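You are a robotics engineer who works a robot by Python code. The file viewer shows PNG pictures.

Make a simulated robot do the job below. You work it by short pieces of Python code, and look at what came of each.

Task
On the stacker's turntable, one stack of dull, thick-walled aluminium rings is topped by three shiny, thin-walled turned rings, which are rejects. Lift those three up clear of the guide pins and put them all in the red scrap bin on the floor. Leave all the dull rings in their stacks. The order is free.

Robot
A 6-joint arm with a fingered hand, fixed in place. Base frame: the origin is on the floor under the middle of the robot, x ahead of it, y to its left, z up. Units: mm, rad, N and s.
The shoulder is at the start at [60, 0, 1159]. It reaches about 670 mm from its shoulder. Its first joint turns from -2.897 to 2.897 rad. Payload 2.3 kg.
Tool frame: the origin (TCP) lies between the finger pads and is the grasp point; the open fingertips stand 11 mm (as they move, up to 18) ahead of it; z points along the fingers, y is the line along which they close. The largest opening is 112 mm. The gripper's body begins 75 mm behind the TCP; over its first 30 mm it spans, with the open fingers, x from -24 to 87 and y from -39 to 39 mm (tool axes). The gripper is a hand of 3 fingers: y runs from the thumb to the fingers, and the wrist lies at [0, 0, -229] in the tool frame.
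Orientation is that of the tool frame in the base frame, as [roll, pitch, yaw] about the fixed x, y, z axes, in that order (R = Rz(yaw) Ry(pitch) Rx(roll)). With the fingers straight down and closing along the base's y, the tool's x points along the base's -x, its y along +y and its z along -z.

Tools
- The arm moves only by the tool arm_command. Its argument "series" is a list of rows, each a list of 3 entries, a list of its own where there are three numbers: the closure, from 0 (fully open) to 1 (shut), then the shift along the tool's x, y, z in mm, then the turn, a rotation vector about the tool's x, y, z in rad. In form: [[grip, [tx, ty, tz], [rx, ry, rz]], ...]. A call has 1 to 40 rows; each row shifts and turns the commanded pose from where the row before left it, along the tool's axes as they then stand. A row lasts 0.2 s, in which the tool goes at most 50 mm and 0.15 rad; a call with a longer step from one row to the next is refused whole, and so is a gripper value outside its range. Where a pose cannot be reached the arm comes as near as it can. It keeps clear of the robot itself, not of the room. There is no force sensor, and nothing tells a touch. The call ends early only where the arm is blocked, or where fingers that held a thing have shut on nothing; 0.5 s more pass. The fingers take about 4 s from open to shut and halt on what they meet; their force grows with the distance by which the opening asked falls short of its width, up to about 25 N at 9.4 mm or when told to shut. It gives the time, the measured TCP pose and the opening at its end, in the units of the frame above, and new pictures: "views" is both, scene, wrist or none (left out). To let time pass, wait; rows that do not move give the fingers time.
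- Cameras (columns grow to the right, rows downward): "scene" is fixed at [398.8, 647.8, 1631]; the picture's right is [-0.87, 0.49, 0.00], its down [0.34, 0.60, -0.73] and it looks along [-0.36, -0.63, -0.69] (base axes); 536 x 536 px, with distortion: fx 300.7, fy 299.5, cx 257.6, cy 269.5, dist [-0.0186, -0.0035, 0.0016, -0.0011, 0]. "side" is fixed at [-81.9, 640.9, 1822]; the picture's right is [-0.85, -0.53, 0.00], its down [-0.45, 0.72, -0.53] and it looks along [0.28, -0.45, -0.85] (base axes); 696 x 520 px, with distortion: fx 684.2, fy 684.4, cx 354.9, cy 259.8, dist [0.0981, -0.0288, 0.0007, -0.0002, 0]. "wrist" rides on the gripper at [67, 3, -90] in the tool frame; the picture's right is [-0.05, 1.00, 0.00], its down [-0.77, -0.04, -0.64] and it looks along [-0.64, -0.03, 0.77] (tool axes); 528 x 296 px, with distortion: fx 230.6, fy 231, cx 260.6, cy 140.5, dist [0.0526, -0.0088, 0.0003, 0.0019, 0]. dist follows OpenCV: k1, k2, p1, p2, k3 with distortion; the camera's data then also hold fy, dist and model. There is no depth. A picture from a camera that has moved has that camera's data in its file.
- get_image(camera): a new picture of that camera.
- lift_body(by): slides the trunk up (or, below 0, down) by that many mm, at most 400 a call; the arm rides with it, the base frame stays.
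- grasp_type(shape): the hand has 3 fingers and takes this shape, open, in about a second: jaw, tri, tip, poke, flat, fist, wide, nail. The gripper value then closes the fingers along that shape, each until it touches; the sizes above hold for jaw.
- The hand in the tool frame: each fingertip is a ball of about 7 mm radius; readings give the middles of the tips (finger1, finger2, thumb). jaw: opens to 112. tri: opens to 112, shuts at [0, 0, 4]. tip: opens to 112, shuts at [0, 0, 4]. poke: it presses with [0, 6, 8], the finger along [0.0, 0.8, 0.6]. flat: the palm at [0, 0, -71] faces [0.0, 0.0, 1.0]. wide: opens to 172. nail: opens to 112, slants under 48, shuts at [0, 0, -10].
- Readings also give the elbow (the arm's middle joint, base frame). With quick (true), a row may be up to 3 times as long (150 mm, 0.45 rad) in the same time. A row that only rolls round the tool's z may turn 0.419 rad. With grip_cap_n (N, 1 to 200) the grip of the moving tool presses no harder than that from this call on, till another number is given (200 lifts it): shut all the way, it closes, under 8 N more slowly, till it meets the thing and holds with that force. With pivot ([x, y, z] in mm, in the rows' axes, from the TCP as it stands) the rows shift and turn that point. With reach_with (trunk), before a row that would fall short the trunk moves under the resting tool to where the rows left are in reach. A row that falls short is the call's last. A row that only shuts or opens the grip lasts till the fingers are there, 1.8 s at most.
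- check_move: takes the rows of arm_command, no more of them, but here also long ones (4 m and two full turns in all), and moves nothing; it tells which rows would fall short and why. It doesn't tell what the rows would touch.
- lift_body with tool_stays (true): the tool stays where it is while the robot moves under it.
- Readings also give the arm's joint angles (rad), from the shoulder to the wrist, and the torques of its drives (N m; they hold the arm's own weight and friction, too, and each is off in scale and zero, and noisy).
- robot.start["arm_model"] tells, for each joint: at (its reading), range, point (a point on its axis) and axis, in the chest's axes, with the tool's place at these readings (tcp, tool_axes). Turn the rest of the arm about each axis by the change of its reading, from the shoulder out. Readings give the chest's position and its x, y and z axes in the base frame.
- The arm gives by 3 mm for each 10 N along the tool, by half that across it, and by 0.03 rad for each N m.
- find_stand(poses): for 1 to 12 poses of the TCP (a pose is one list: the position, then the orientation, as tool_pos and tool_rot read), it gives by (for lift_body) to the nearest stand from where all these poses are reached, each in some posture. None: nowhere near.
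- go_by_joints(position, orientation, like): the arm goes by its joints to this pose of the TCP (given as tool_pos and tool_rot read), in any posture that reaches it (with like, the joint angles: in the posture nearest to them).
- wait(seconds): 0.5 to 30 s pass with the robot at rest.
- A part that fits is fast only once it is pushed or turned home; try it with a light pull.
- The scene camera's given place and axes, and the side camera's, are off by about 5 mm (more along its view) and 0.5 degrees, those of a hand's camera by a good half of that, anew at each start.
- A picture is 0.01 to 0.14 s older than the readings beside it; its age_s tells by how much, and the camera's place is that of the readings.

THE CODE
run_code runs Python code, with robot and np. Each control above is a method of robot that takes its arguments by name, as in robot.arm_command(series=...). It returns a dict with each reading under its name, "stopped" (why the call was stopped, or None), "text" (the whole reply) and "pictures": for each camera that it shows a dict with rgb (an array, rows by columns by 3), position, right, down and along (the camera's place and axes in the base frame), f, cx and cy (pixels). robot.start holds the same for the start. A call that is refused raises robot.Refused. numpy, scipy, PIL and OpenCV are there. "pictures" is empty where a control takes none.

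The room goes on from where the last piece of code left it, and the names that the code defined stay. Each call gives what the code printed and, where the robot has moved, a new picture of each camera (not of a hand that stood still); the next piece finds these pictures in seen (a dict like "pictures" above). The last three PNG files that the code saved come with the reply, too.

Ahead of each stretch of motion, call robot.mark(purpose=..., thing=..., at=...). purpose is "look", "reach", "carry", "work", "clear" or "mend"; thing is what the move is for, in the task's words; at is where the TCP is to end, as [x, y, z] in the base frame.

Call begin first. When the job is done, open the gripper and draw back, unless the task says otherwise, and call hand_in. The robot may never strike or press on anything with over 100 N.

Request:
begin()

```text
The code runs in /workdir/runs/start0.
clock: 0.0
tool_pos: [150.3, 184.7, 1272.2]
tool_rot: [3.141, 0.0, -3.141]
grip_width: 112.1
shape: jaw
fingertips: [[9.8, 62.0, 4.6], [-10.4, 61.3, 4.6], [0.4, -63.4, 3.4]]
joint angles: [-1.11, -0.031, 0.0, 1.185, -1.087, 2.63, -1.546]
joint torques: [-0.07, -2.75, -0.1, -2.04, 0.03, 0.02, 0.01]
elbow: [68.8, 19.7, 1385.2]
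trunk travel left (down, up): [-514.0, 76.0]
chest position: [-0.5, 2.1, 1159.3]
chest axes: [[1.0, 0.0, 0.001], [0.0, 1.0, -0.0016], [-0.001, 0.0016, 1.0]]
at 0 s; pictures: scene, wrist, side
```

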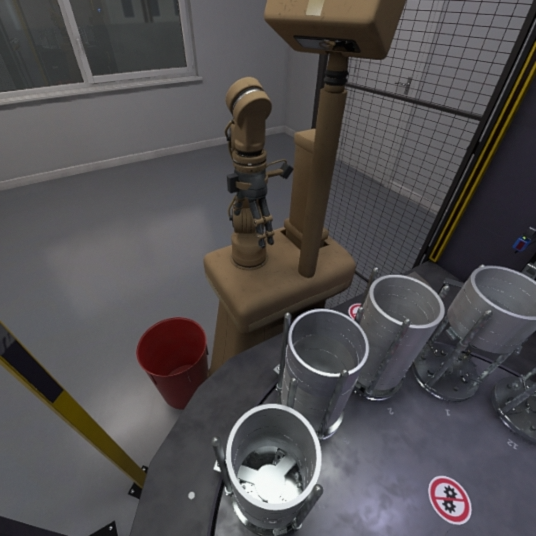

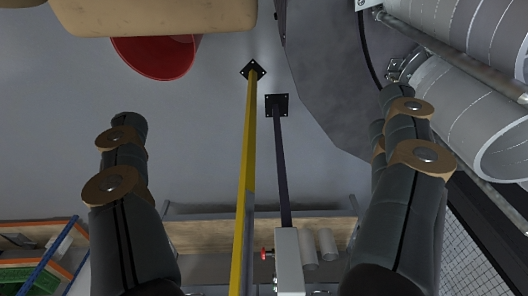

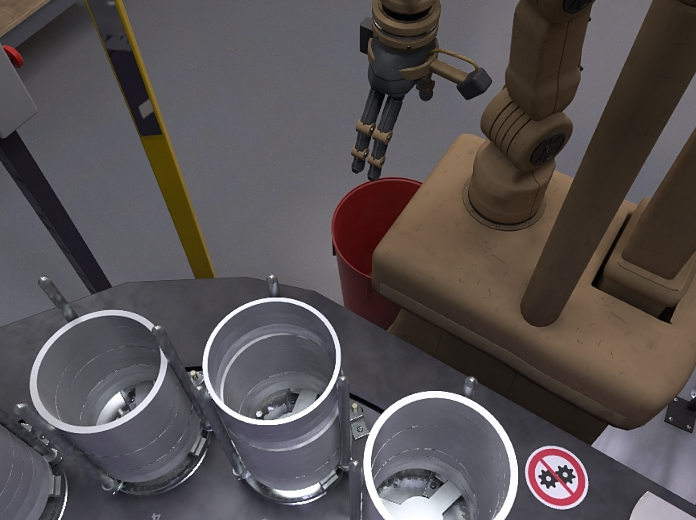

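```python
import cv2, json
from PIL import Image
s=robot.start
for k,v in s.items():
    if k!='pictures': print(k,':',v)
for c,p in s['pictures'].items():
    print(c,{k:(v if k!='rgb' else v.shape) for k,v in p.items()})
def crop(p,box,sc,name):
    im=Image.fromarray(p['rgb'] if isinstance(p,dict) else p).crop(box)
    im=im.resize((int(im.width*sc),int(im.height*sc)),Image.LANCZOS); im.save(name)
P0=s['pictures']
crop(P0['side'],(170,250,400,520),4,'a.png')
crop(P0['scene'],(200,250,536,536),3,'b.png')
crop(P0['wrist'],(328,0,528,200),4,'c.png')
```

```text
stopped : None
text : clock: 0.0
tool_pos: [150.3, 184.7, 1272.2]
tool_rot: [3.141, 0.0, -3.141]
grip_width: 112.1
shape: jaw
fingertips: [[9.8, 62.0, 4.6], [-10.4, 61.3, 4.6], [0.4, -63.4, 3.4]]
joint angles: [-1.11, -0.031, 0.0, 1.185, -1.087, 2.63, -1.546]
joint torques: [-0.07, -2.75, -0.1, -2.04, 0.03, 0.02, 0.01]
elbow: [68.8, 19.7, 1385.2]
trunk travel left (down, up): [-514.0, 76.0]
chest position: [-0.5, 2.1, 1159.3]
chest axes: [[1.0, 0.0, 0.001], [0.0, 1.0, -0.0016], [-0.001, 0.0016, 1.0]]
clock : 0.0
tool_pos : [150.3, 184.7, 1272.2]
tool_rot : [3.141, 0.0, -3.141]
grip_width : 112.1
shape : jaw
fingertips : [[9.8, 62.0, 4.6], [-10.4, 61.3, 4.6], [0.4, -63.4, 3.4]]
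joint angles : [-1.11, -0.031, 0.0, 1.185, -1.087, 2.63, -1.546]
joint torques : [-0.07, -2.75, -0.1, -2.04, 0.03, 0.02, 0.01]
elbow : [68.8, 19.7, 1385.2]
trunk travel left (down, up) : [-514.0, 76.0]
chest position : [-0.5, 2.1, 1159.3]
chest axes : [[1.0, 0.0, 0.001], [0.0, 1.0, -0.0016], [-0.001, 0.0016, 1.0]]
arm_model : {'at': [-1.1109, -0.03176, 0.0, 1.18578, -1.08717, 2.62951, -1.54723], 'range': [[-2.86234, 2.86234], [-1.46608, 2.05949], [0.0, 0.0], [0.03491, 2.56563], [-2.86234, 2.86234], [-2.86234, 2.86234], [-3.00197, 3.00197]], 'point': [[61.1, -1.7, -141.2], [61.2, -1.9, 0.0], [60.3, -4.0, 68.6], [71.5, 18.1, 229.7], [93.6, 62.5, 284.5], [152.0, 180.1, 342.8], [151.8, 180.3, 272.8]], 'axis': [[-0.001, 0.0016, -1.0], [-0.8961, 0.4439, 0.0017], [0.0, 0.0, 0.0], [-0.8961, 0.4439, 0.0017], [0.4063, 0.8187, 0.4058], [-0.0206, 0.8675, -0.497], [-0.0016, 0.0037, -1.0]], 'slides': [False, False, False, False, False, False, False], 'tcp': [151.6, 180.9, 114.1], 'tool_axes': [[-1.0, 0.0007, 0.0016], [0.0007, 1.0, 0.0037], [-0.0016, 0.0037, -1.0]]}
scene {'position': array([ 398.8,  647.8, 1631. ]), 'right': array([-0.871 ,  0.4913,  0.    ]), 'down': array([ 0.3383,  0.5997, -0.7252]), 'along': array([-0.3563, -0.6316, -0.6886]), 'f': 300.7, 'cx': 257.6, 'cy': 269.5, 'fy': 299.5, 'dist': array([-0.0186, -0.0035,  0.0016, -0.0011,  0.    ]), 'model': 'radial', 'age_s': 0.044, 'rgb': (536, 536, 3)}
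wrist {'position': array([  81.6,  188.1, 1363.4]), 'right': array([0.0466, 0.9989, 0.001 ]), 'down': array([ 0.7702, -0.0365,  0.6367]), 'along': array([ 0.6361, -0.0288, -0.7711]), 'f': 230.6, 'cx': 260.6, 'cy': 140.5, 'fy': 231.0, 'dist': array([ 0.0526, -0.0088,  0.0003,  0.0019,  0.    ]), 'model': 'radial', 'age_s': 0.049, 'rgb': (296, 528, 3)}
side {'position': array([ -81.9,  640.9, 1822. ]), 'right': array([-0.8457, -0.5336,  0.    ]), 'down': array([-0.4518,  0.7161, -0.5321]), 'along': array([ 0.2839, -0.45  , -0.8467]), 'f': 684.2, 'cx': 354.9, 'cy': 259.8, 'fy': 684.4, 'dist': array([ 0.0981, -0.0288,  0.0007, -0.0002,  0.    ]), 'model': 'radial', 'age_s': 0.037, 'rgb': (520, 696, 3)}
at 0 s; pictures: a.png, b.png, c.png
```

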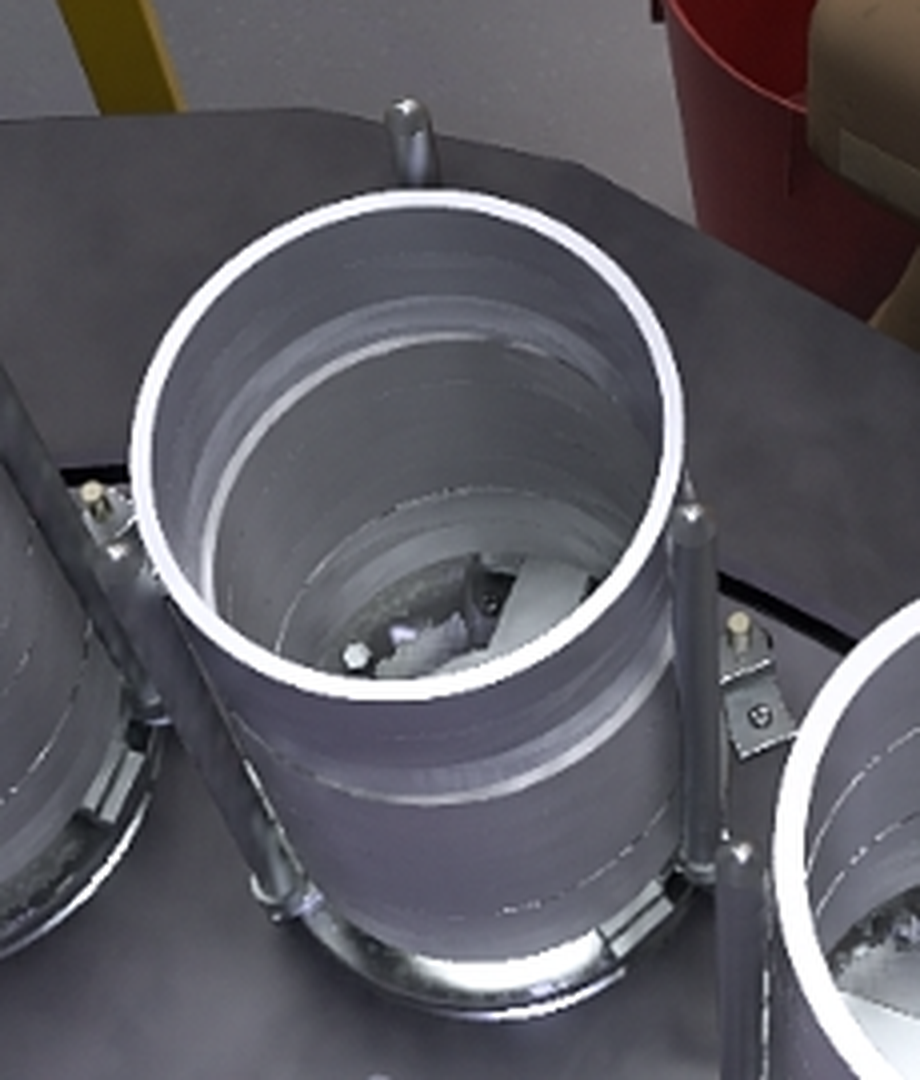

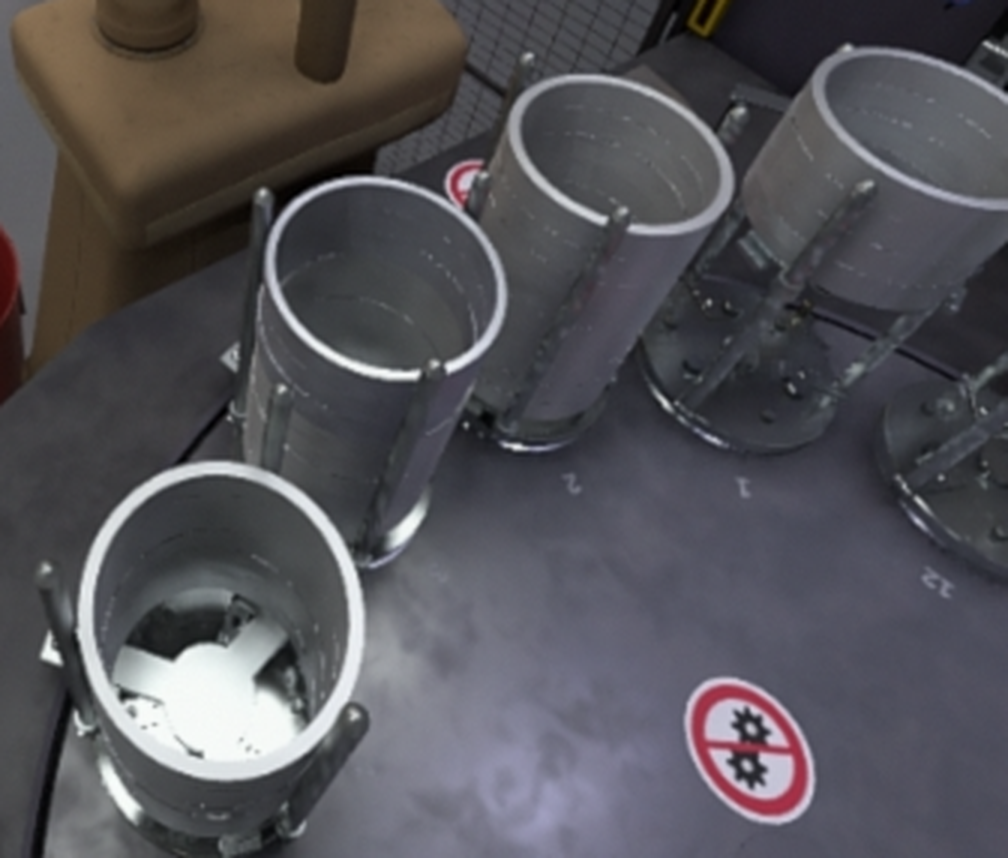

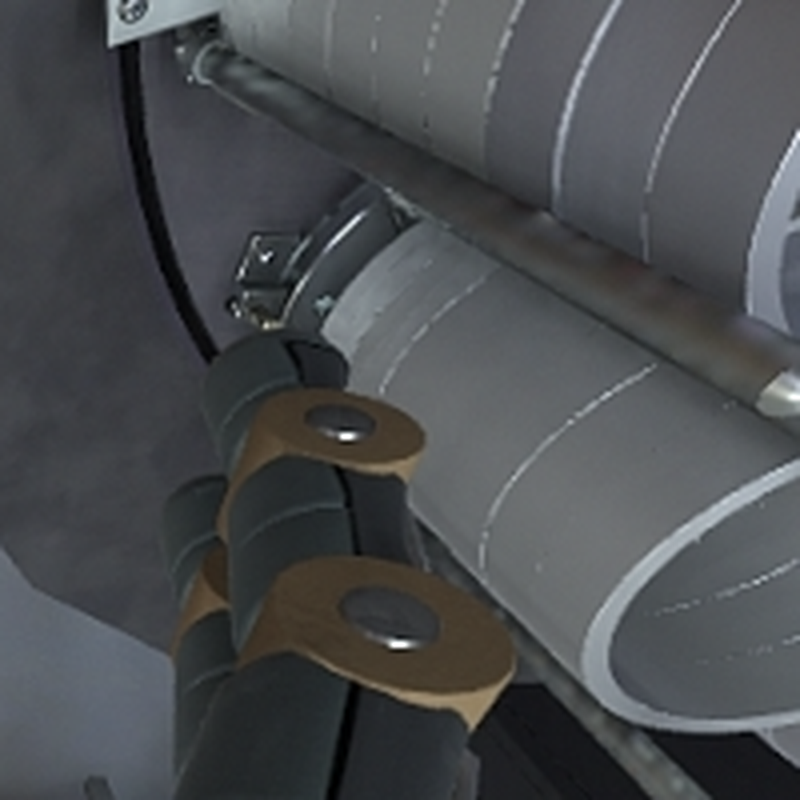

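```python
from scipy.optimize import least_squares
from scipy.spatial.transform import Rotation as Rot
from scipy.ndimage import map_coordinates
def KD(p):
    return np.array([[p['f'],0,p['cx']],[0,p['fy'],p['cy']],[0,0,1.]]),np.array(p['dist'],float)
def RC(p): return np.array([p['right'],p['down'],p['along']],float)
def proj(p,X):
    X=np.atleast_2d(np.array(X,float)); K,D=KD(p)
    Xc=(X-p['position'])@RC(p).T
    return cv2.projectPoints(Xc,np.zeros(3),np.zeros(3),K,D)[0][:,0]
def ray(p,uv):
    K,D=KD(p); n=cv2.undistortPoints(np.array(uv,float).reshape(-1,1,2),K,D)[:,0]
    d=np.c_[n,np.ones(len(n))]@RC(p); return d/np.linalg.norm(d,axis=1)[:,None]
def onz(p,uv,z):
    d=ray(p,uv); return p['position']+d*((z-p['position'][2])/d[:,2])[:,None]
def tri(obs):
    A=np.zeros((3,3));b=np.zeros(3)
    for p,uv in obs:
        d=ray(p,uv)[0];M=np.eye(3)-np.outer(d,d);A+=M;b+=M@p['position']
    X=np.linalg.solve(A,b)
    return X,[np.round(proj(p,X)[0]-uv,1) for p,uv in obs]
def avg(cam,n=8):
    ims=[robot.get_image(camera=cam)['pictures'][cam] for i in range(n)]
    p=dict(ims[0]); p['rgb']=np.mean([i['rgb'].astype(float) for i in ims],0).round().astype(np.uint8); return p
sc,sd,wr=avg('scene'),avg('side'),avg('wrist')
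A=lambda x,y:(170+(x+.5)/4-.5,250+(y+.5)/4-.5)
B=lambda x,y:(200+(x+.5)/3-.5,250+(y+.5)/3-.5)
C=lambda x,y:(328+(x+.5)/4-.5,(y+.5)/4-.5)
print(tri([(sd,A(406,108)),(sc,B(262,195))]))
print(tri([(sd,A(406,108)),(sc,B(262,195)),(wr,C(795,398))]))
print(tri([(sd,A(692,514)),(sc,B(482,178))]))
print(tri([(sd,A(118,552)),(sc,B(436,368))]))
def circ(c,r,z,n=72,a=None):
    if a is None: a=np.linspace(0,2*np.pi,n,endpoint=False)
    return np.c_[c[0]+r*np.cos(a),c[1]+r*np.sin(a),np.full(len(a),z)]
ptsd=[A(*q) for q in [(420,197),(300,222),(200,302),(141,450),(160,560),(260,660),(400,690),(530,655),(630,570),(675,430),(640,310),(540,222)]]
ptsc=[B(*q) for q in [(360,181),(300,205),(270,265),(300,335),(390,376),(470,355),(502,290),(470,225),(420,191)]]
def res(x):
    return np.r_[np.linalg.norm(onz(sd,ptsd,x[2])[:,:2]-x[:2],axis=1)-x[3],np.linalg.norm(onz(sc,ptsc,x[2])[:,:2]-x[:2],axis=1)-x[3]]
r=least_squares(res,[100,400,1150,75]);print(r.x,np.round(r.fun,1))
crop(sd,(0,0,696,520),2,'a.png');crop(sc,(0,0,536,536),2,'b.png');crop(wr,(0,0,528,296),3,'c.png')
```

```text
(array([ 188.49709709,  379.01652636, 1201.50679326]), [array([-0.9,  2.7]), array([-1. , -1.3])])
(array([ 186.48067146,  380.80312987, 1203.31821243]), [array([-0.5,  3.9]), array([ 0.6, -1.7]), array([-5.8,  4.3])])
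(array([  63.84109807,  434.07485435, 1200.91943518]), [array([-1.1,  2.9]), array([-1.1, -1.2])])
(array([ 173.44607068,  515.62173419, 1203.29407934]), [array([-1.9,  3.5]), array([-1.6, -2. ])])
[ 144.06919511  444.20368896 1174.21940674   67.67800914] [ 2.8  2.8  0.6 -1.4 -1.5 -2.4 -2.4 -1.2  0.6  1.6  2.2  2.9 -3.2 -5.6
 -2.9  0.7  1.9  2.5  3.2  0.3 -1.2]
at 0 s; pictures: a.png, b.png, c.png
```

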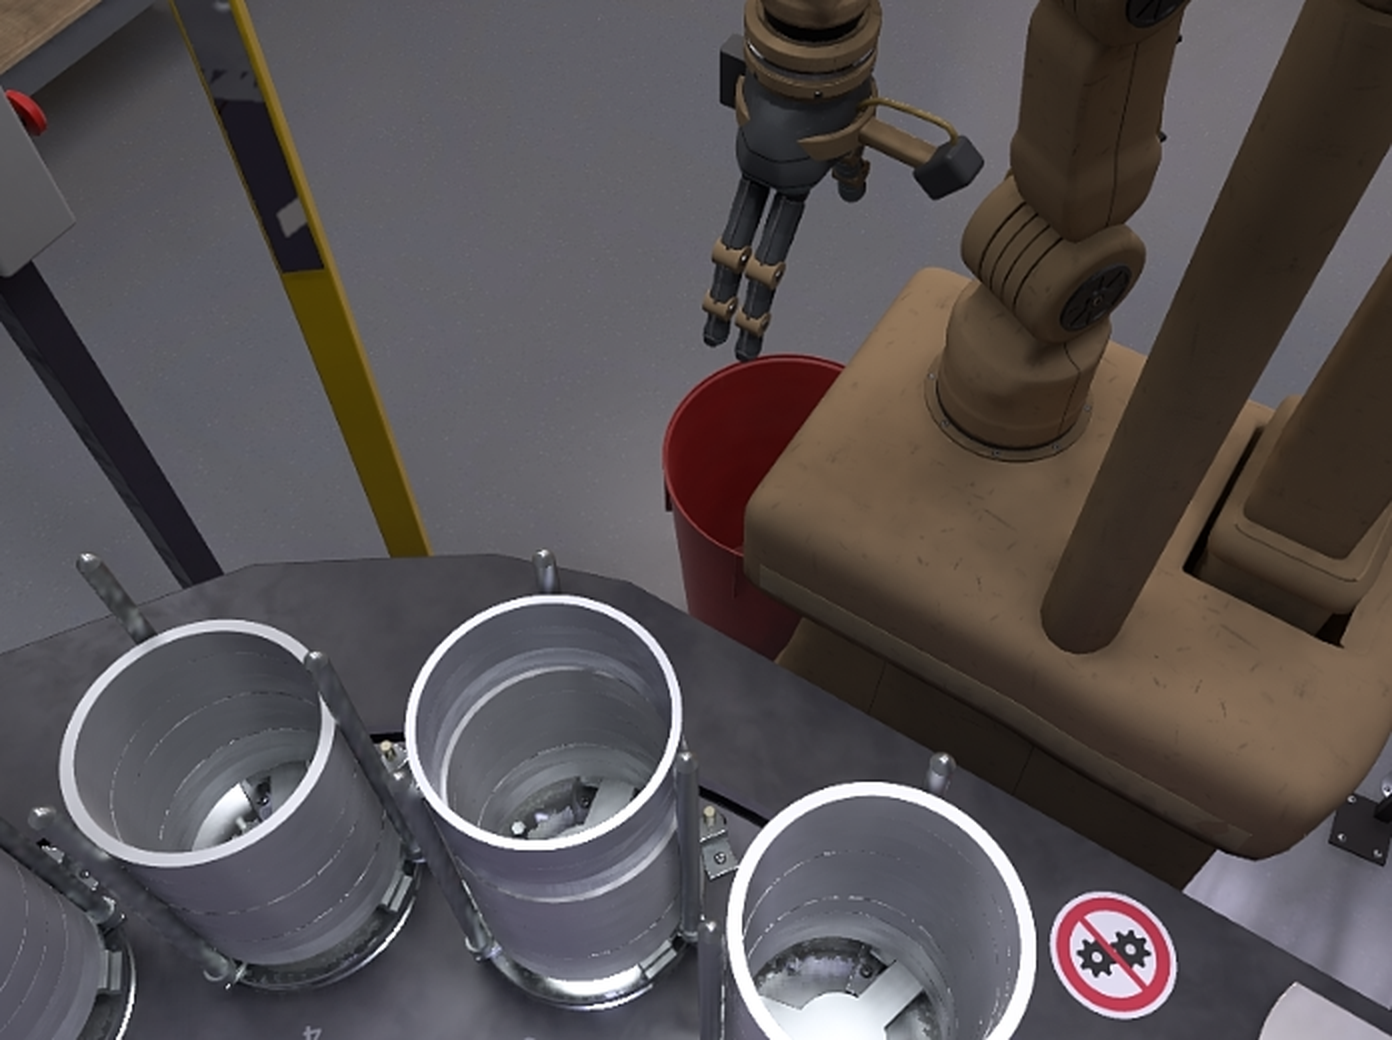

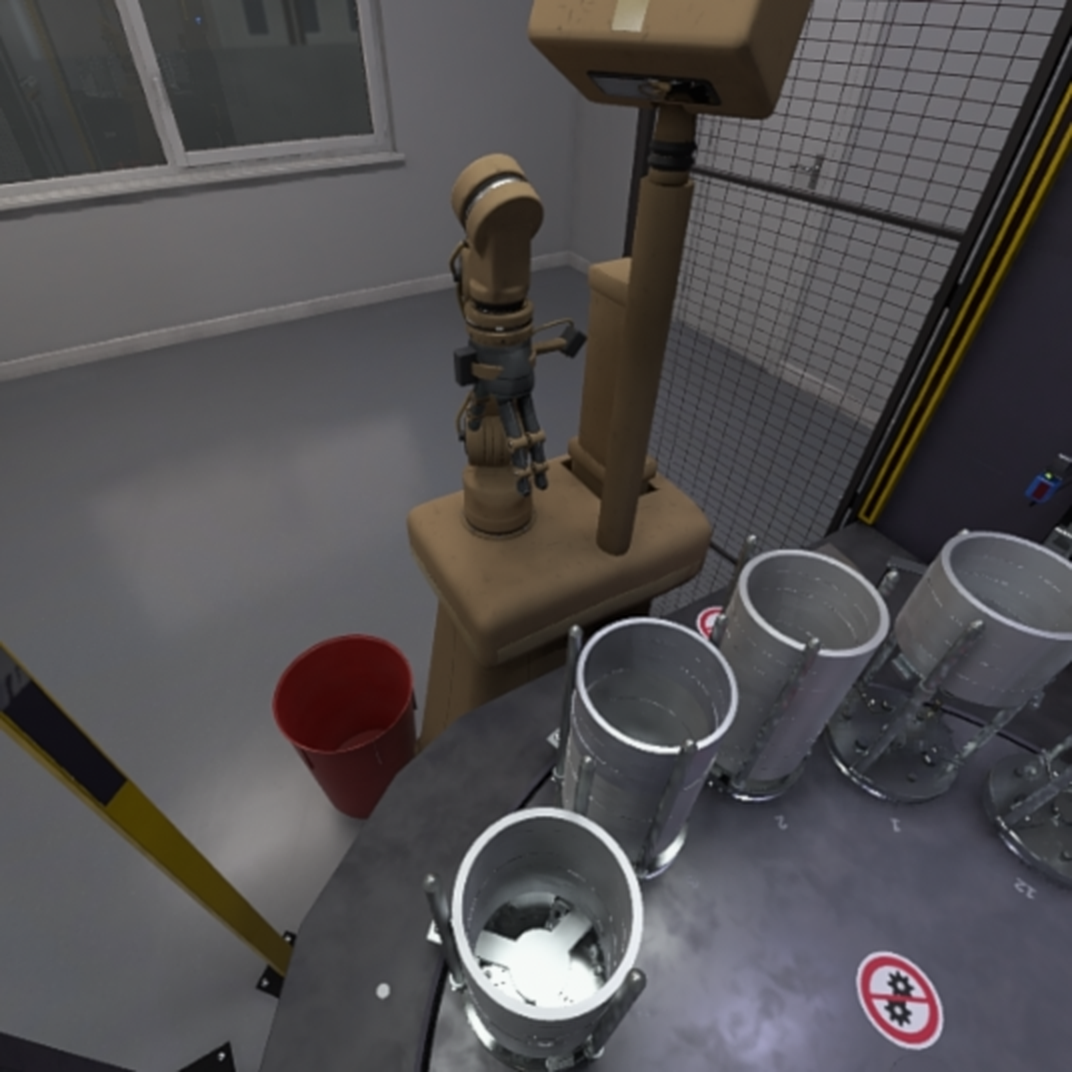

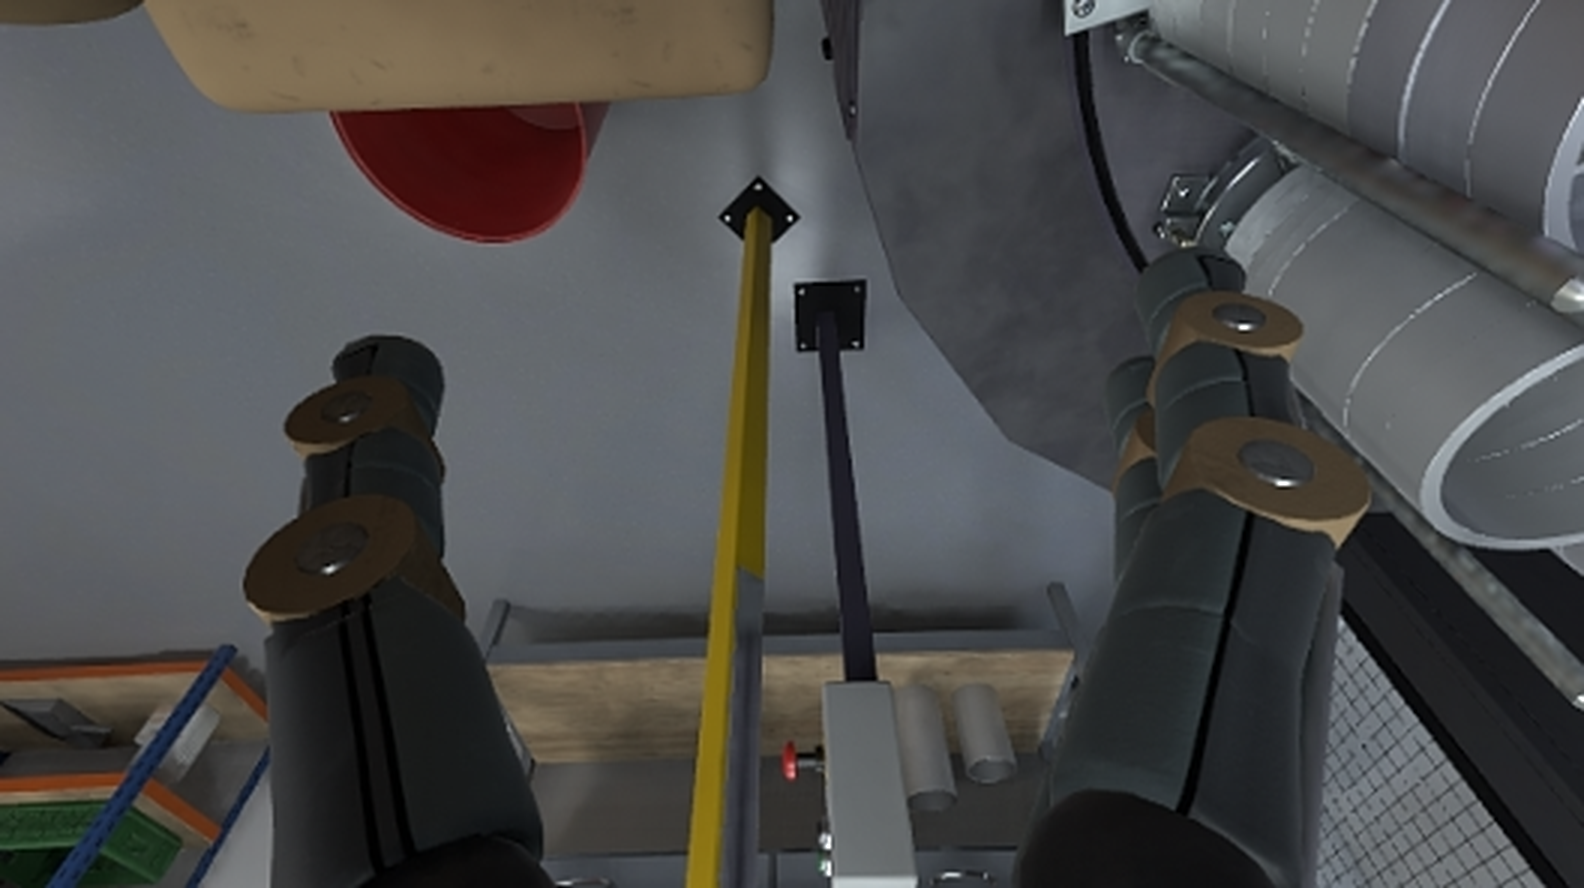

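```python
def gcrop(p,box,s,name,marks=(),step=10,gain=1.0):
    im=np.array(Image.fromarray(p['rgb']).crop(box).resize((int((box[2]-box[0])*s),int((box[3]-box[1])*s)),Image.BICUBIC))
    im=np.clip(im.astype(float)*gain,0,255).astype(np.uint8).copy()
    for x in range((box[0]//step+1)*step,box[2],step):
        X=int((x-box[0]+.5)*s); cv2.line(im,(X,0),(X,8),(255,255,0),1); cv2.putText(im,str(x),(X-12,20),0,0.35,(255,255,0),1)
    for y in range((box[1]//step+1)*step,box[3],step):
        Y=int((y-box[1]+.5)*s); cv2.line(im,(0,Y),(8,Y),(255,255,0),1); cv2.putText(im,str(y),(10,Y+4),0,0.35,(255,255,0),1)
    for pts,col in marks:
        for u,v in np.atleast_2d(pts):
            if abs(u)<1e4 and abs(v)<1e4: cv2.circle(im,(int((u-box[0]+.5)*s),int((v-box[1]+.5)*s)),2,col,-1)
    Image.fromarray(im).save(name)
def TR(r): return np.array(r['tool_pos'],float),Rot.from_euler('xyz',r['tool_rot']).as_matrix()
t0,R0=TR(s); tips=t0+np.array(s['fingertips'])@R0.T
gcrop(sd,(330,60,500,200),6,'a.png',[(proj(sd,tips),(0,255,0))],gain=1.8)
gcrop(sc,(215,150,305,260),9,'b.png',[(proj(sc,tips),(0,255,0))],gain=1.8)
gcrop(wr,(60,0,528,200),3.5,'c.png',[(proj(wr,tips),(0,255,0)),(proj(wr,circ([144,444],70,1174)),(255,0,0))],step=20,gain=1.3)
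print(proj(sd,tips),proj(sc,tips),proj(wr,tips))
```

```text
[[376.41500459 175.06609893]
 [360.23658137 166.55459086]
 [427.66101264  96.25987212]] [[271.69630399 237.13249848]
 [262.70922284 240.01768397]
 [238.81955896 208.31833908]] [[391.89209895 102.3555481 ]
 [378.07423139 136.32340341]
 [135.20863359 130.27703513]]
at 0 s; pictures: a.png, b.png, c.png
```

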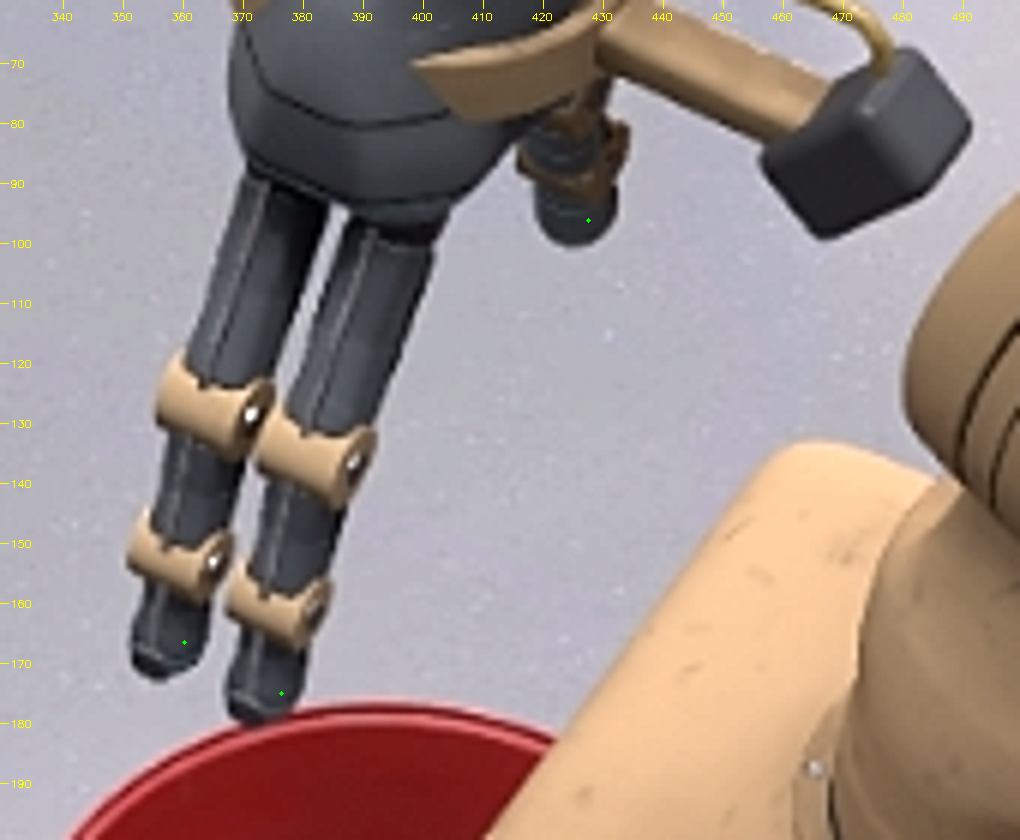

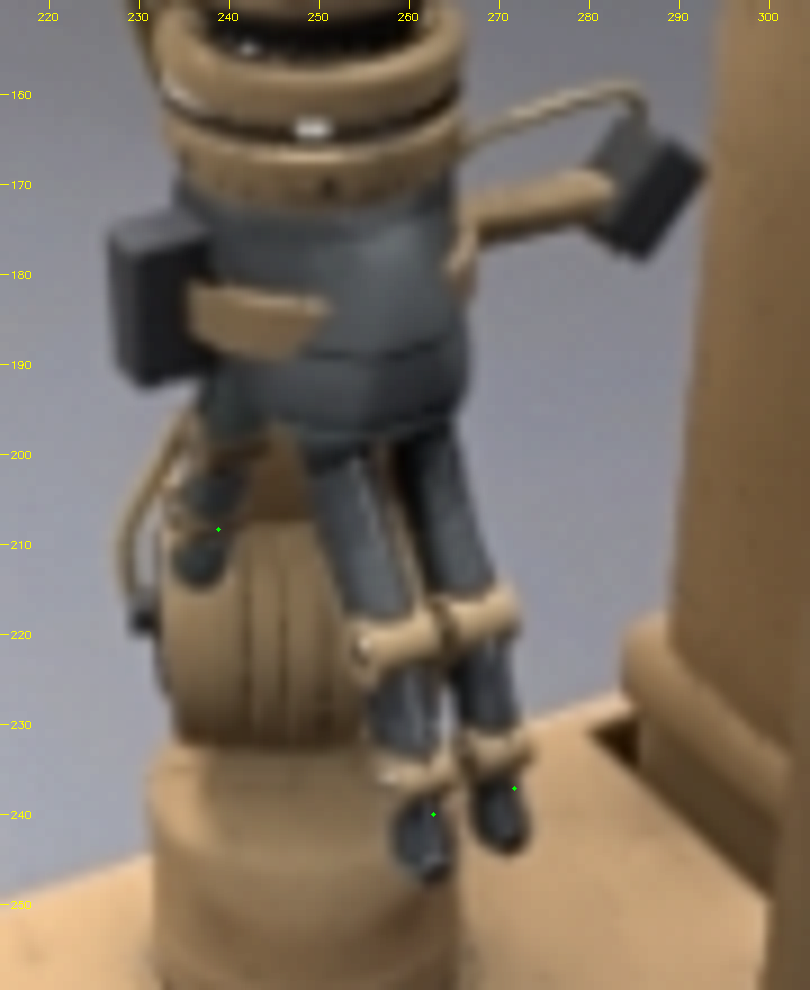

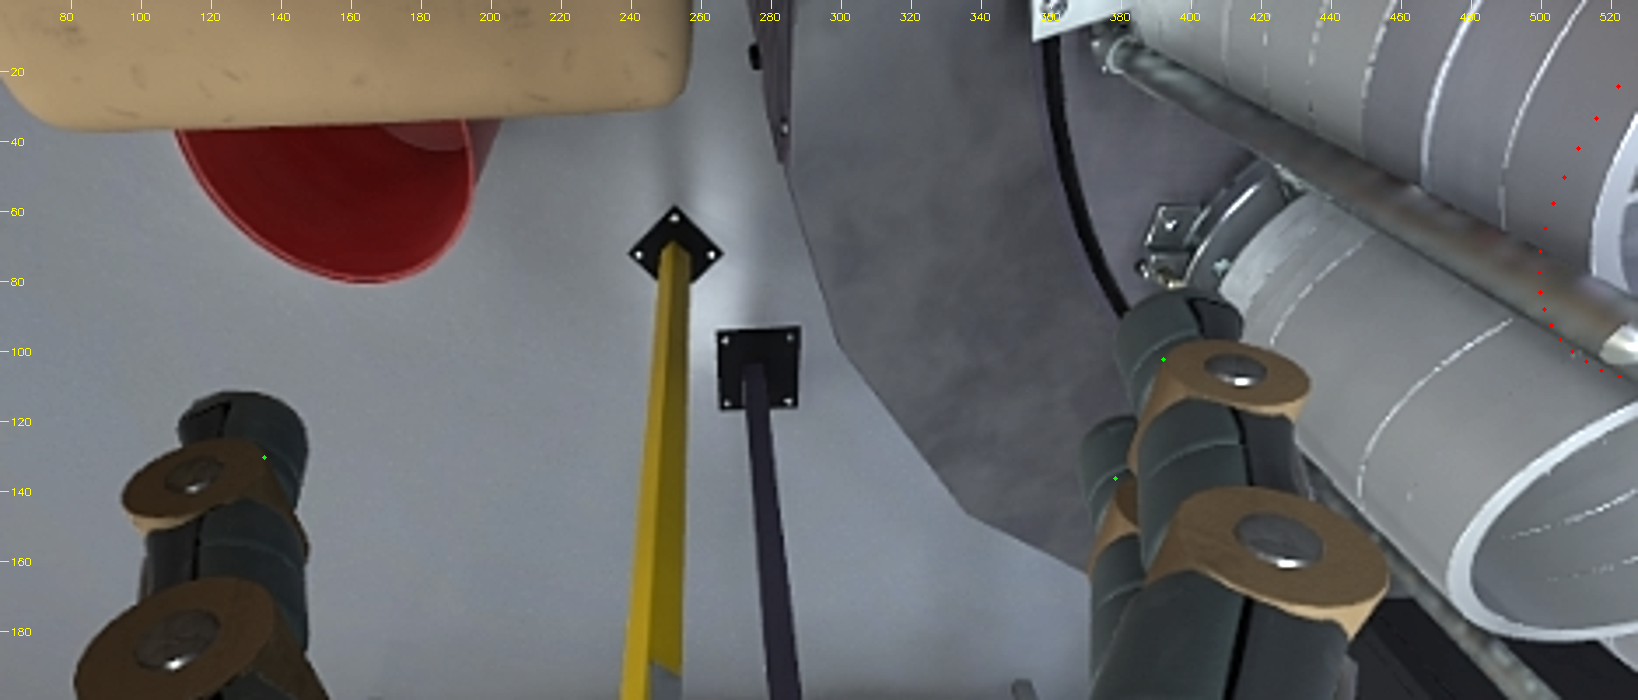

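```python
def ridge(p,seed,n=60,w=4,skip=None):
    e=cv2.fitEllipse(np.array(seed,np.float32)); g=p['rgb'].astype(float).mean(2)
    for it in range(2):
        (cx,cy),(a,b),th=e; th=np.radians(th); out=[];wid=[]
        for t in np.linspace(0,2*np.pi,n,endpoint=False):
            Rm=np.array([[np.cos(th),-np.sin(th)],[np.sin(th),np.cos(th)]])
            q=np.array([cx,cy])+Rm@[a/2*np.cos(t),b/2*np.sin(t)]; nn=Rm@[np.cos(t)/a,np.sin(t)/b]; nn/=np.linalg.norm(nn)
            ss=np.arange(-w,w+.01,.1); pts=q+ss[:,None]*nn; v=map_coordinates(g,[pts[:,1],pts[:,0]],order=3,mode='nearest')
            if pts[:,1].max()>g.shape[0]-1 or pts[:,0].max()>g.shape[1]-1: continue
            d=np.gradient(v); m=len(ss)//2; i=np.argmax(d[:m+5]); j=m-5+np.argmin(d[m-5:])
            out.append((pts[i]+pts[j])/2); wid.append((pts[i],pts[j]))
        e=cv2.fitEllipse(np.array(out,np.float32))
    return np.array(out),np.array(wid)
H=lambda x,y:((x+.5)/2-.5,(y+.5)/2-.5)
T3=lambda x,y:((x+.5)/3-.5,(y+.5)/3-.5)
rim={}
rim['M','sd']=ridge(sd,ptsd,w=4.5); rim['M','sc']=ridge(sc,ptsc,w=3)
rim['L','sd']=ridge(sd,[H(*q) for q in [(220,625),(130,660),(68,770),(100,835),(180,860),(280,815),(328,730),(290,650)]],w=5.5)
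rim['L','sc']=ridge(sc,[B(*q) for q in [(210,468),(125,510),(87,610),(125,720),(230,772),(325,725),(357,630),(310,520)]],w=4.5)
rim['R','sd']=ridge(sd,[H(*q) for q in [(865,789),(780,822),(735,915),(765,1000),(1028,945),(990,850),(930,803),(1012,1015)]],w=6)
rim['R','sc']=ridge(sc,[B(*q) for q in [(585,78),(530,97),(515,140),(560,200),(650,229),(715,210),(727,170),(670,103)]],w=3)
cams={'sd':sd,'sc':sc,'wr':wr}
for k,(pts,wid) in rim.items():
    p=cams[k[1]]
    o=[]
    for P in (pts,wid[:,0],wid[:,1]):
        X=onz(p,P,1185)[:,:2]; r=least_squares(lambda x:np.linalg.norm(X-x[:2],axis=1)-x[2],[*X.mean(0),70],loss='soft_l1',f_scale=.3); o.append((np.round(r.x,1),round(np.median(abs(r.fun)),2)))
    print(k,o)
gcrop(wr,(420,0,528,200),6,'a.png')
gcrop(sc,(110,300,230,510),5,'b.png',gain=1.5)
gcrop(sd,(10,260,260,460),5,'c.png',[(rim['L','sd'][0],(255,0,0)),(rim['M','sd'][0],(255,0,0))])
```

```text
('M', 'sd') [(array([140.7, 444.8,  66.7]), np.float64(0.08)), (array([140.7, 444.8,  64.2]), np.float64(0.1)), (array([140.7, 444.9,  69.2]), np.float64(0.08))]
('M', 'sc') [(array([148.6, 451.7,  65.8]), np.float64(0.18)), (array([148.6, 451.8,  63. ]), np.float64(0.2)), (array([148.6, 451.5,  68.5]), np.float64(0.18))]
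('L', 'sd') [(array([277.8, 543.2,  61.7]), np.float64(0.06)), (array([277.7, 543.1,  58.5]), np.float64(0.07)), (array([277.8, 543.1,  64.9]), np.float64(0.07))]
('L', 'sc') [(array([321.6, 553. ,  59.7]), np.float64(0.34)), (array([321.7, 553. ,  56.4]), np.float64(0.42)), (array([321.3, 552.5,  62.6]), np.float64(0.11))]
('R', 'sd') [(array([-52.2, 447.7,  66.8]), np.float64(0.12)), (array([-52.2, 447.9,  63.4]), np.float64(0.1)), (array([-52.2, 447.6,  70.3]), np.float64(0.16))]
('R', 'sc') [(array([-44.2, 454.5,  65.9]), np.float64(0.3)), (array([-44.1, 454.5,  62.2]), np.float64(0.23)), (array([-44.3, 454.3,  69.7]), np.float64(0.37))]
at 0 s; pictures: a.png, b.png, c.png
```

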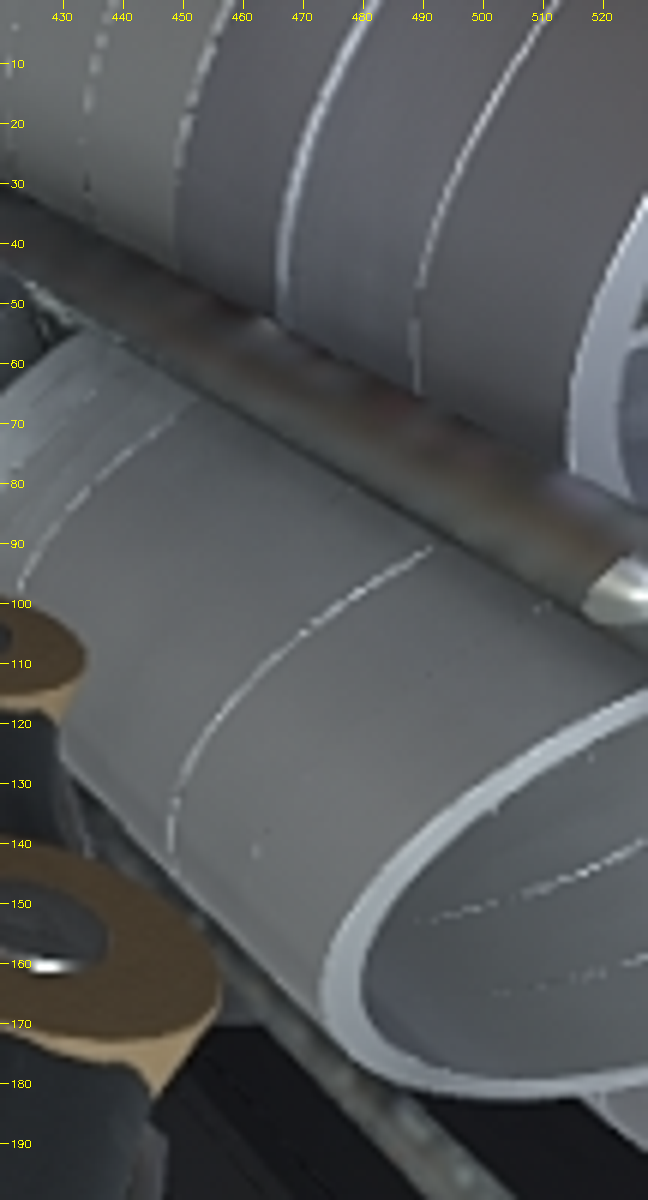

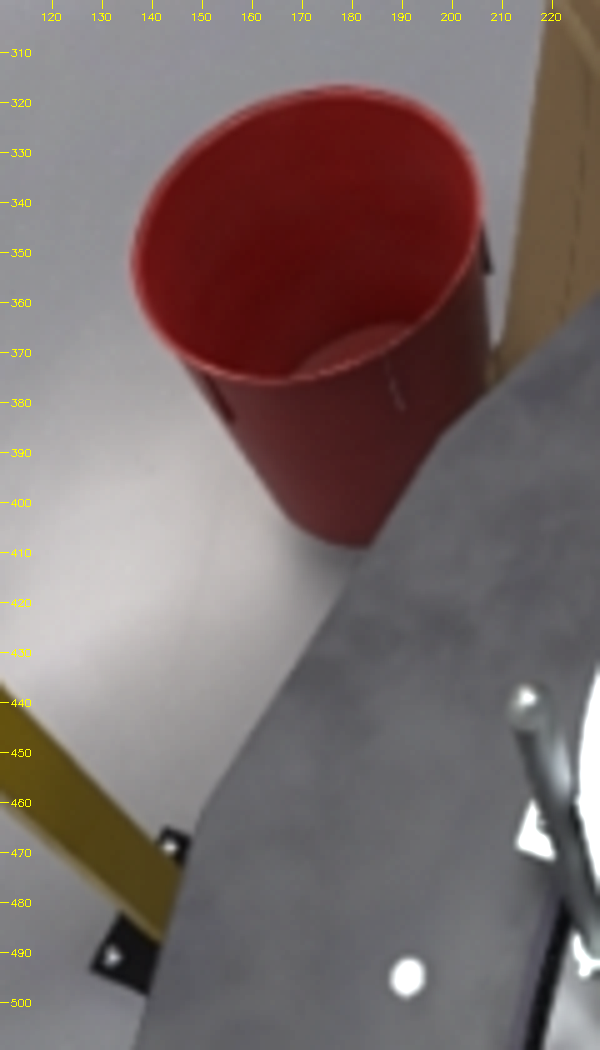

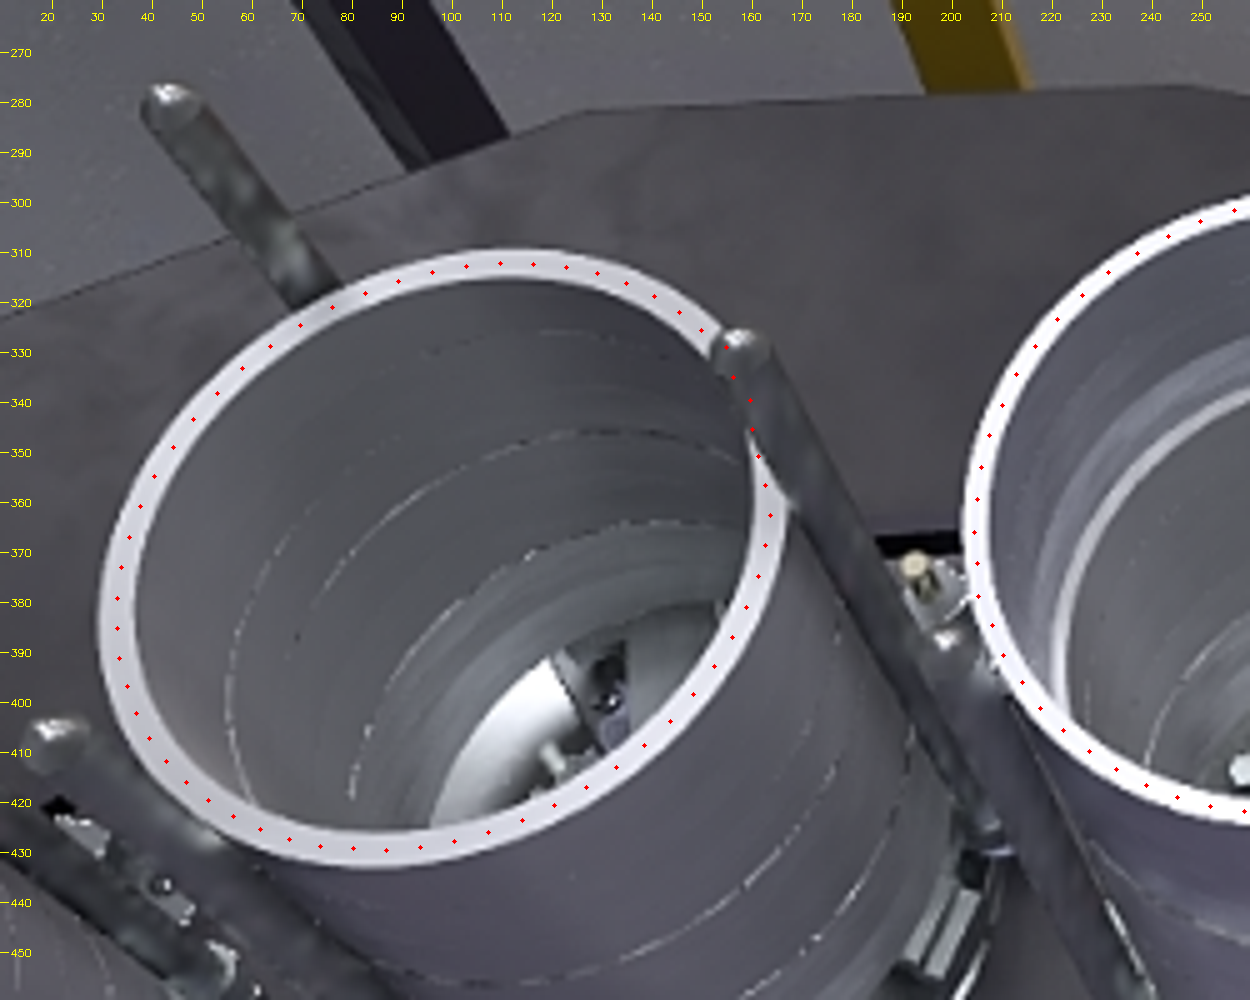

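```python
def adj(p,d):
    q=dict(p); Rm=Rot.from_rotvec(d[3:6]).as_matrix(); q['position']=p['position']+d[:3]
    for k in('right','down','along'): q[k]=Rm@p[k]
    return q
W=lambda x,y:(420+(x+.5)/6-.5,(y+.5)/6-.5)
Bn=lambda x,y:(110+(x+.5)/5-.5,300+(y+.5)/5-.5)
Mw_out=[W(*q) for q in [(645,196),(615,255),(590,315),(574,370),(567,420),(569,465)]]
Lw_mid=[W(*q) for q in [(640,705),(560,745),(480,800),(410,865),(360,935),(343,1000),(365,1055),(430,1083),(520,1089),(620,1078)]]
bin_sc=[Bn(*q) for q in [(340,88),(250,108),(180,160),(135,255),(155,330),(210,371),(275,381),(350,364),(420,320),(465,260),(481,200),(460,135),(410,99)]]
bin_sd=[H(*q) for q in [(790,356),(840,366),(720,373),(680,410),(666,460),(680,510),(735,551)]]
bin_wr=[T3(*q) for q in [(333,116),(360,165),(420,219),(495,240),(555,218),(584,160),(581,110)]]
pins_obs=[[('sd',A(408,122)),('sc',B(262,198))],[('sd',A(693,526)),('sc',B(481,181))],[('sd',(199,390.5)),('sc',B(435,372))],
 [('sd',(44,282.5)),('sc',(215,440.7))],[('sd',(157.7,331)),('sc',B(281,394))],[('sd',(21,409.5)),('sc',B(354,719))],
 [('sd',H(941,766)),('sc',B(526,63))],[('sd',A(740,866)),('sc',B(620,217))]]
tipobs={'sd':[(373.6,174),(357.8,166),(425.5,93.5)],'sc':[(270,240.5),(261.7,243.8),(236.8,211.3)],'wr':[(396.5,100),(383,133),(129,128)]}
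def cres(p,pts,c,z,r):
    X=onz(p,pts,z); d=X[:,:2]-c; n=np.linalg.norm(d,axis=1)
    Y=np.c_[c+d/n[:,None]*r,X[:,2]]; t=np.c_[-d[:,1]/n,d[:,0]/n,0*n]
    u=proj(p,Y); tu=proj(p,Y+t)-u; tu/=np.linalg.norm(tu,axis=1)[:,None]
    e=np.array(pts)-u; return e[:,0]*tu[:,1]-e[:,1]*tu[:,0]
def full(x,v=False):
    cc={k:adj(cams[k],x[6*i:6*i+6]) for i,k in enumerate(cams)}; o={}
    o['prior']=x[:18]/np.r_[[4,4,4,.006,.006,.006]*2,[2.5,2.5,2.5,.005,.005,.005]]
    for i,n in enumerate('MLR'):
        q=x[18+4*i:22+4*i]
        for k in('sd','sc'): o[n+k]=cres(cc[k],rim[n,k][0],q[:2],q[2],q[3])/.7
    o['Mw']=cres(cc['wr'],Mw_out,x[18:20],x[20],x[21]+2.3)/.7
    o['Lw']=cres(cc['wr'],Lw_mid,x[22:24],x[24],x[25])/.5
    for k,pp in(('sc',bin_sc),('sd',bin_sd),('wr',bin_wr)): o['b'+k]=cres(cc[k],pp,x[30:32],x[32],x[33])/.7
    for i,ob in enumerate(pins_obs):
        o['p%d'%i]=np.concatenate([proj(cc[k],[x[35+2*i],x[36+2*i],x[34]])[0]-uv for k,uv in ob])/.7
    for k in tipobs: o['t'+k]=(proj(cc[k],tips)-tipobs[k]).ravel()/(4 if k=='wr' else 1.3)
    for i,(a,b) in enumerate([((143.6,468.8),T3(758,186)),((132,490.8),T3(790,218))]):
        X=onz(cc['sc'],[a],8); o['f%d'%i]=(proj(cc['wr'],X)[0]-b)*0.001
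    if v: return cc,o
    return np.concatenate(list(o.values()))
x0=np.r_[np.zeros(18),143,446,1180,67,300,540,1140,67,-50,450,1180,66,260,-200,400,140,1200,np.concatenate([tri([(cams[k],uv) for k,uv in ob])[0][:2] for ob in pins_obs])]
r=least_squares(full,x0,loss='soft_l1',x_scale='jac'); x=r.x; cc,o=full(x,True)
np.set_printoptions(suppress=True,precision=3,linewidth=160)
print(x[:18].reshape(3,6)); print(x[18:34].reshape(4,4)); print(x[34],x[35:].reshape(-1,2))
print({k:round(float(np.sqrt(np.mean(v**2))),3) for k,v in o.items()})
print(np.sqrt(np.diag(np.linalg.inv(r.jac.T@r.jac)))[18:35])
xb=x.copy(); pins=x[35:].reshape(-1,2); cM=x[18:20]
for q in pins[:3]: print(np.linalg.norm(q-cM),np.degrees(np.arctan2(*(q-cM)[::-1])))
for pts in ([(555,5),(500,85),(455,175),(425,260),(415,340)],[(376,5),(330,85),(298,170),(281,260)],[(225,5),(197,80),(181,160)],[(104,10),(90,110),(87,190)]):
    pts=[W(*q) for q in pts]
    rr=least_squares(lambda z:cres(cc['wr'],pts,cM,z[0],x[21]+2.3),[1150]); print(rr.x,rr.fun)
```

```text
[[-2.983 -0.37   0.98   0.001  0.001  0.   ]
 [-0.965 -2.175 -2.704 -0.008  0.01  -0.003]
 [ 2.86  -0.238 -1.411  0.002 -0.003 -0.001]]
[[ 138.855  443.792 1180.071   67.164]
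 [ 305.945  535.291 1128.711   67.137]
 [ -55.872  447.293 1182.701   67.117]
 [ 350.844 -242.287  410.695  158.576]]
1201.9860986654355 [[183.051 379.452]
 [ 58.93  434.031]
 [169.241 514.717]
 [378.532 505.422]
 [243.929 487.174]
 [295.614 613.009]
 [-44.929 370.088]
 [  6.587 495.587]]
{'prior': 0.688, 'Msd': 0.27, 'Msc': 0.478, 'Lsd': 0.611, 'Lsc': 1.029, 'Rsd': 2.336, 'Rsc': 0.169, 'Mw': 0.166, 'Lw': 0.9, 'bsc': 0.529, 'bsd': 0.689, 'bwr': 0.419, 'p0': 0.385, 'p1': 0.385, 'p2': 0.407, 'p3': 0.95, 'p4': 0.49, 'p5': 1.054, 'p6': 0.441, 'p7': 0.551, 'tsd': 0.575, 'tsc': 0.297, 'twr': 0.474, 'f0': 0.01, 'f1': 0.009}
[ 1.006  1.231  1.43   0.348  1.525  1.684  1.745  0.362  1.416  1.44   1.624  0.362  3.69   7.11  11.044  1.856  1.554]
78.05770065978251 -55.51476110087768
80.51963011096312 -173.03678298323734
77.15902033094855 66.80863513850963
[1154.008] [ 0.284 -0.232 -0.087 -0.13   0.18 ]
[1126.876] [ 0.72  -0.034 -0.207 -0.565]
[1099.244] [-0.326 -0.071  0.426]
[1071.401] [-0.999  0.739  0.372]
at 0 s; pictures: none, as the robot has not moved
```

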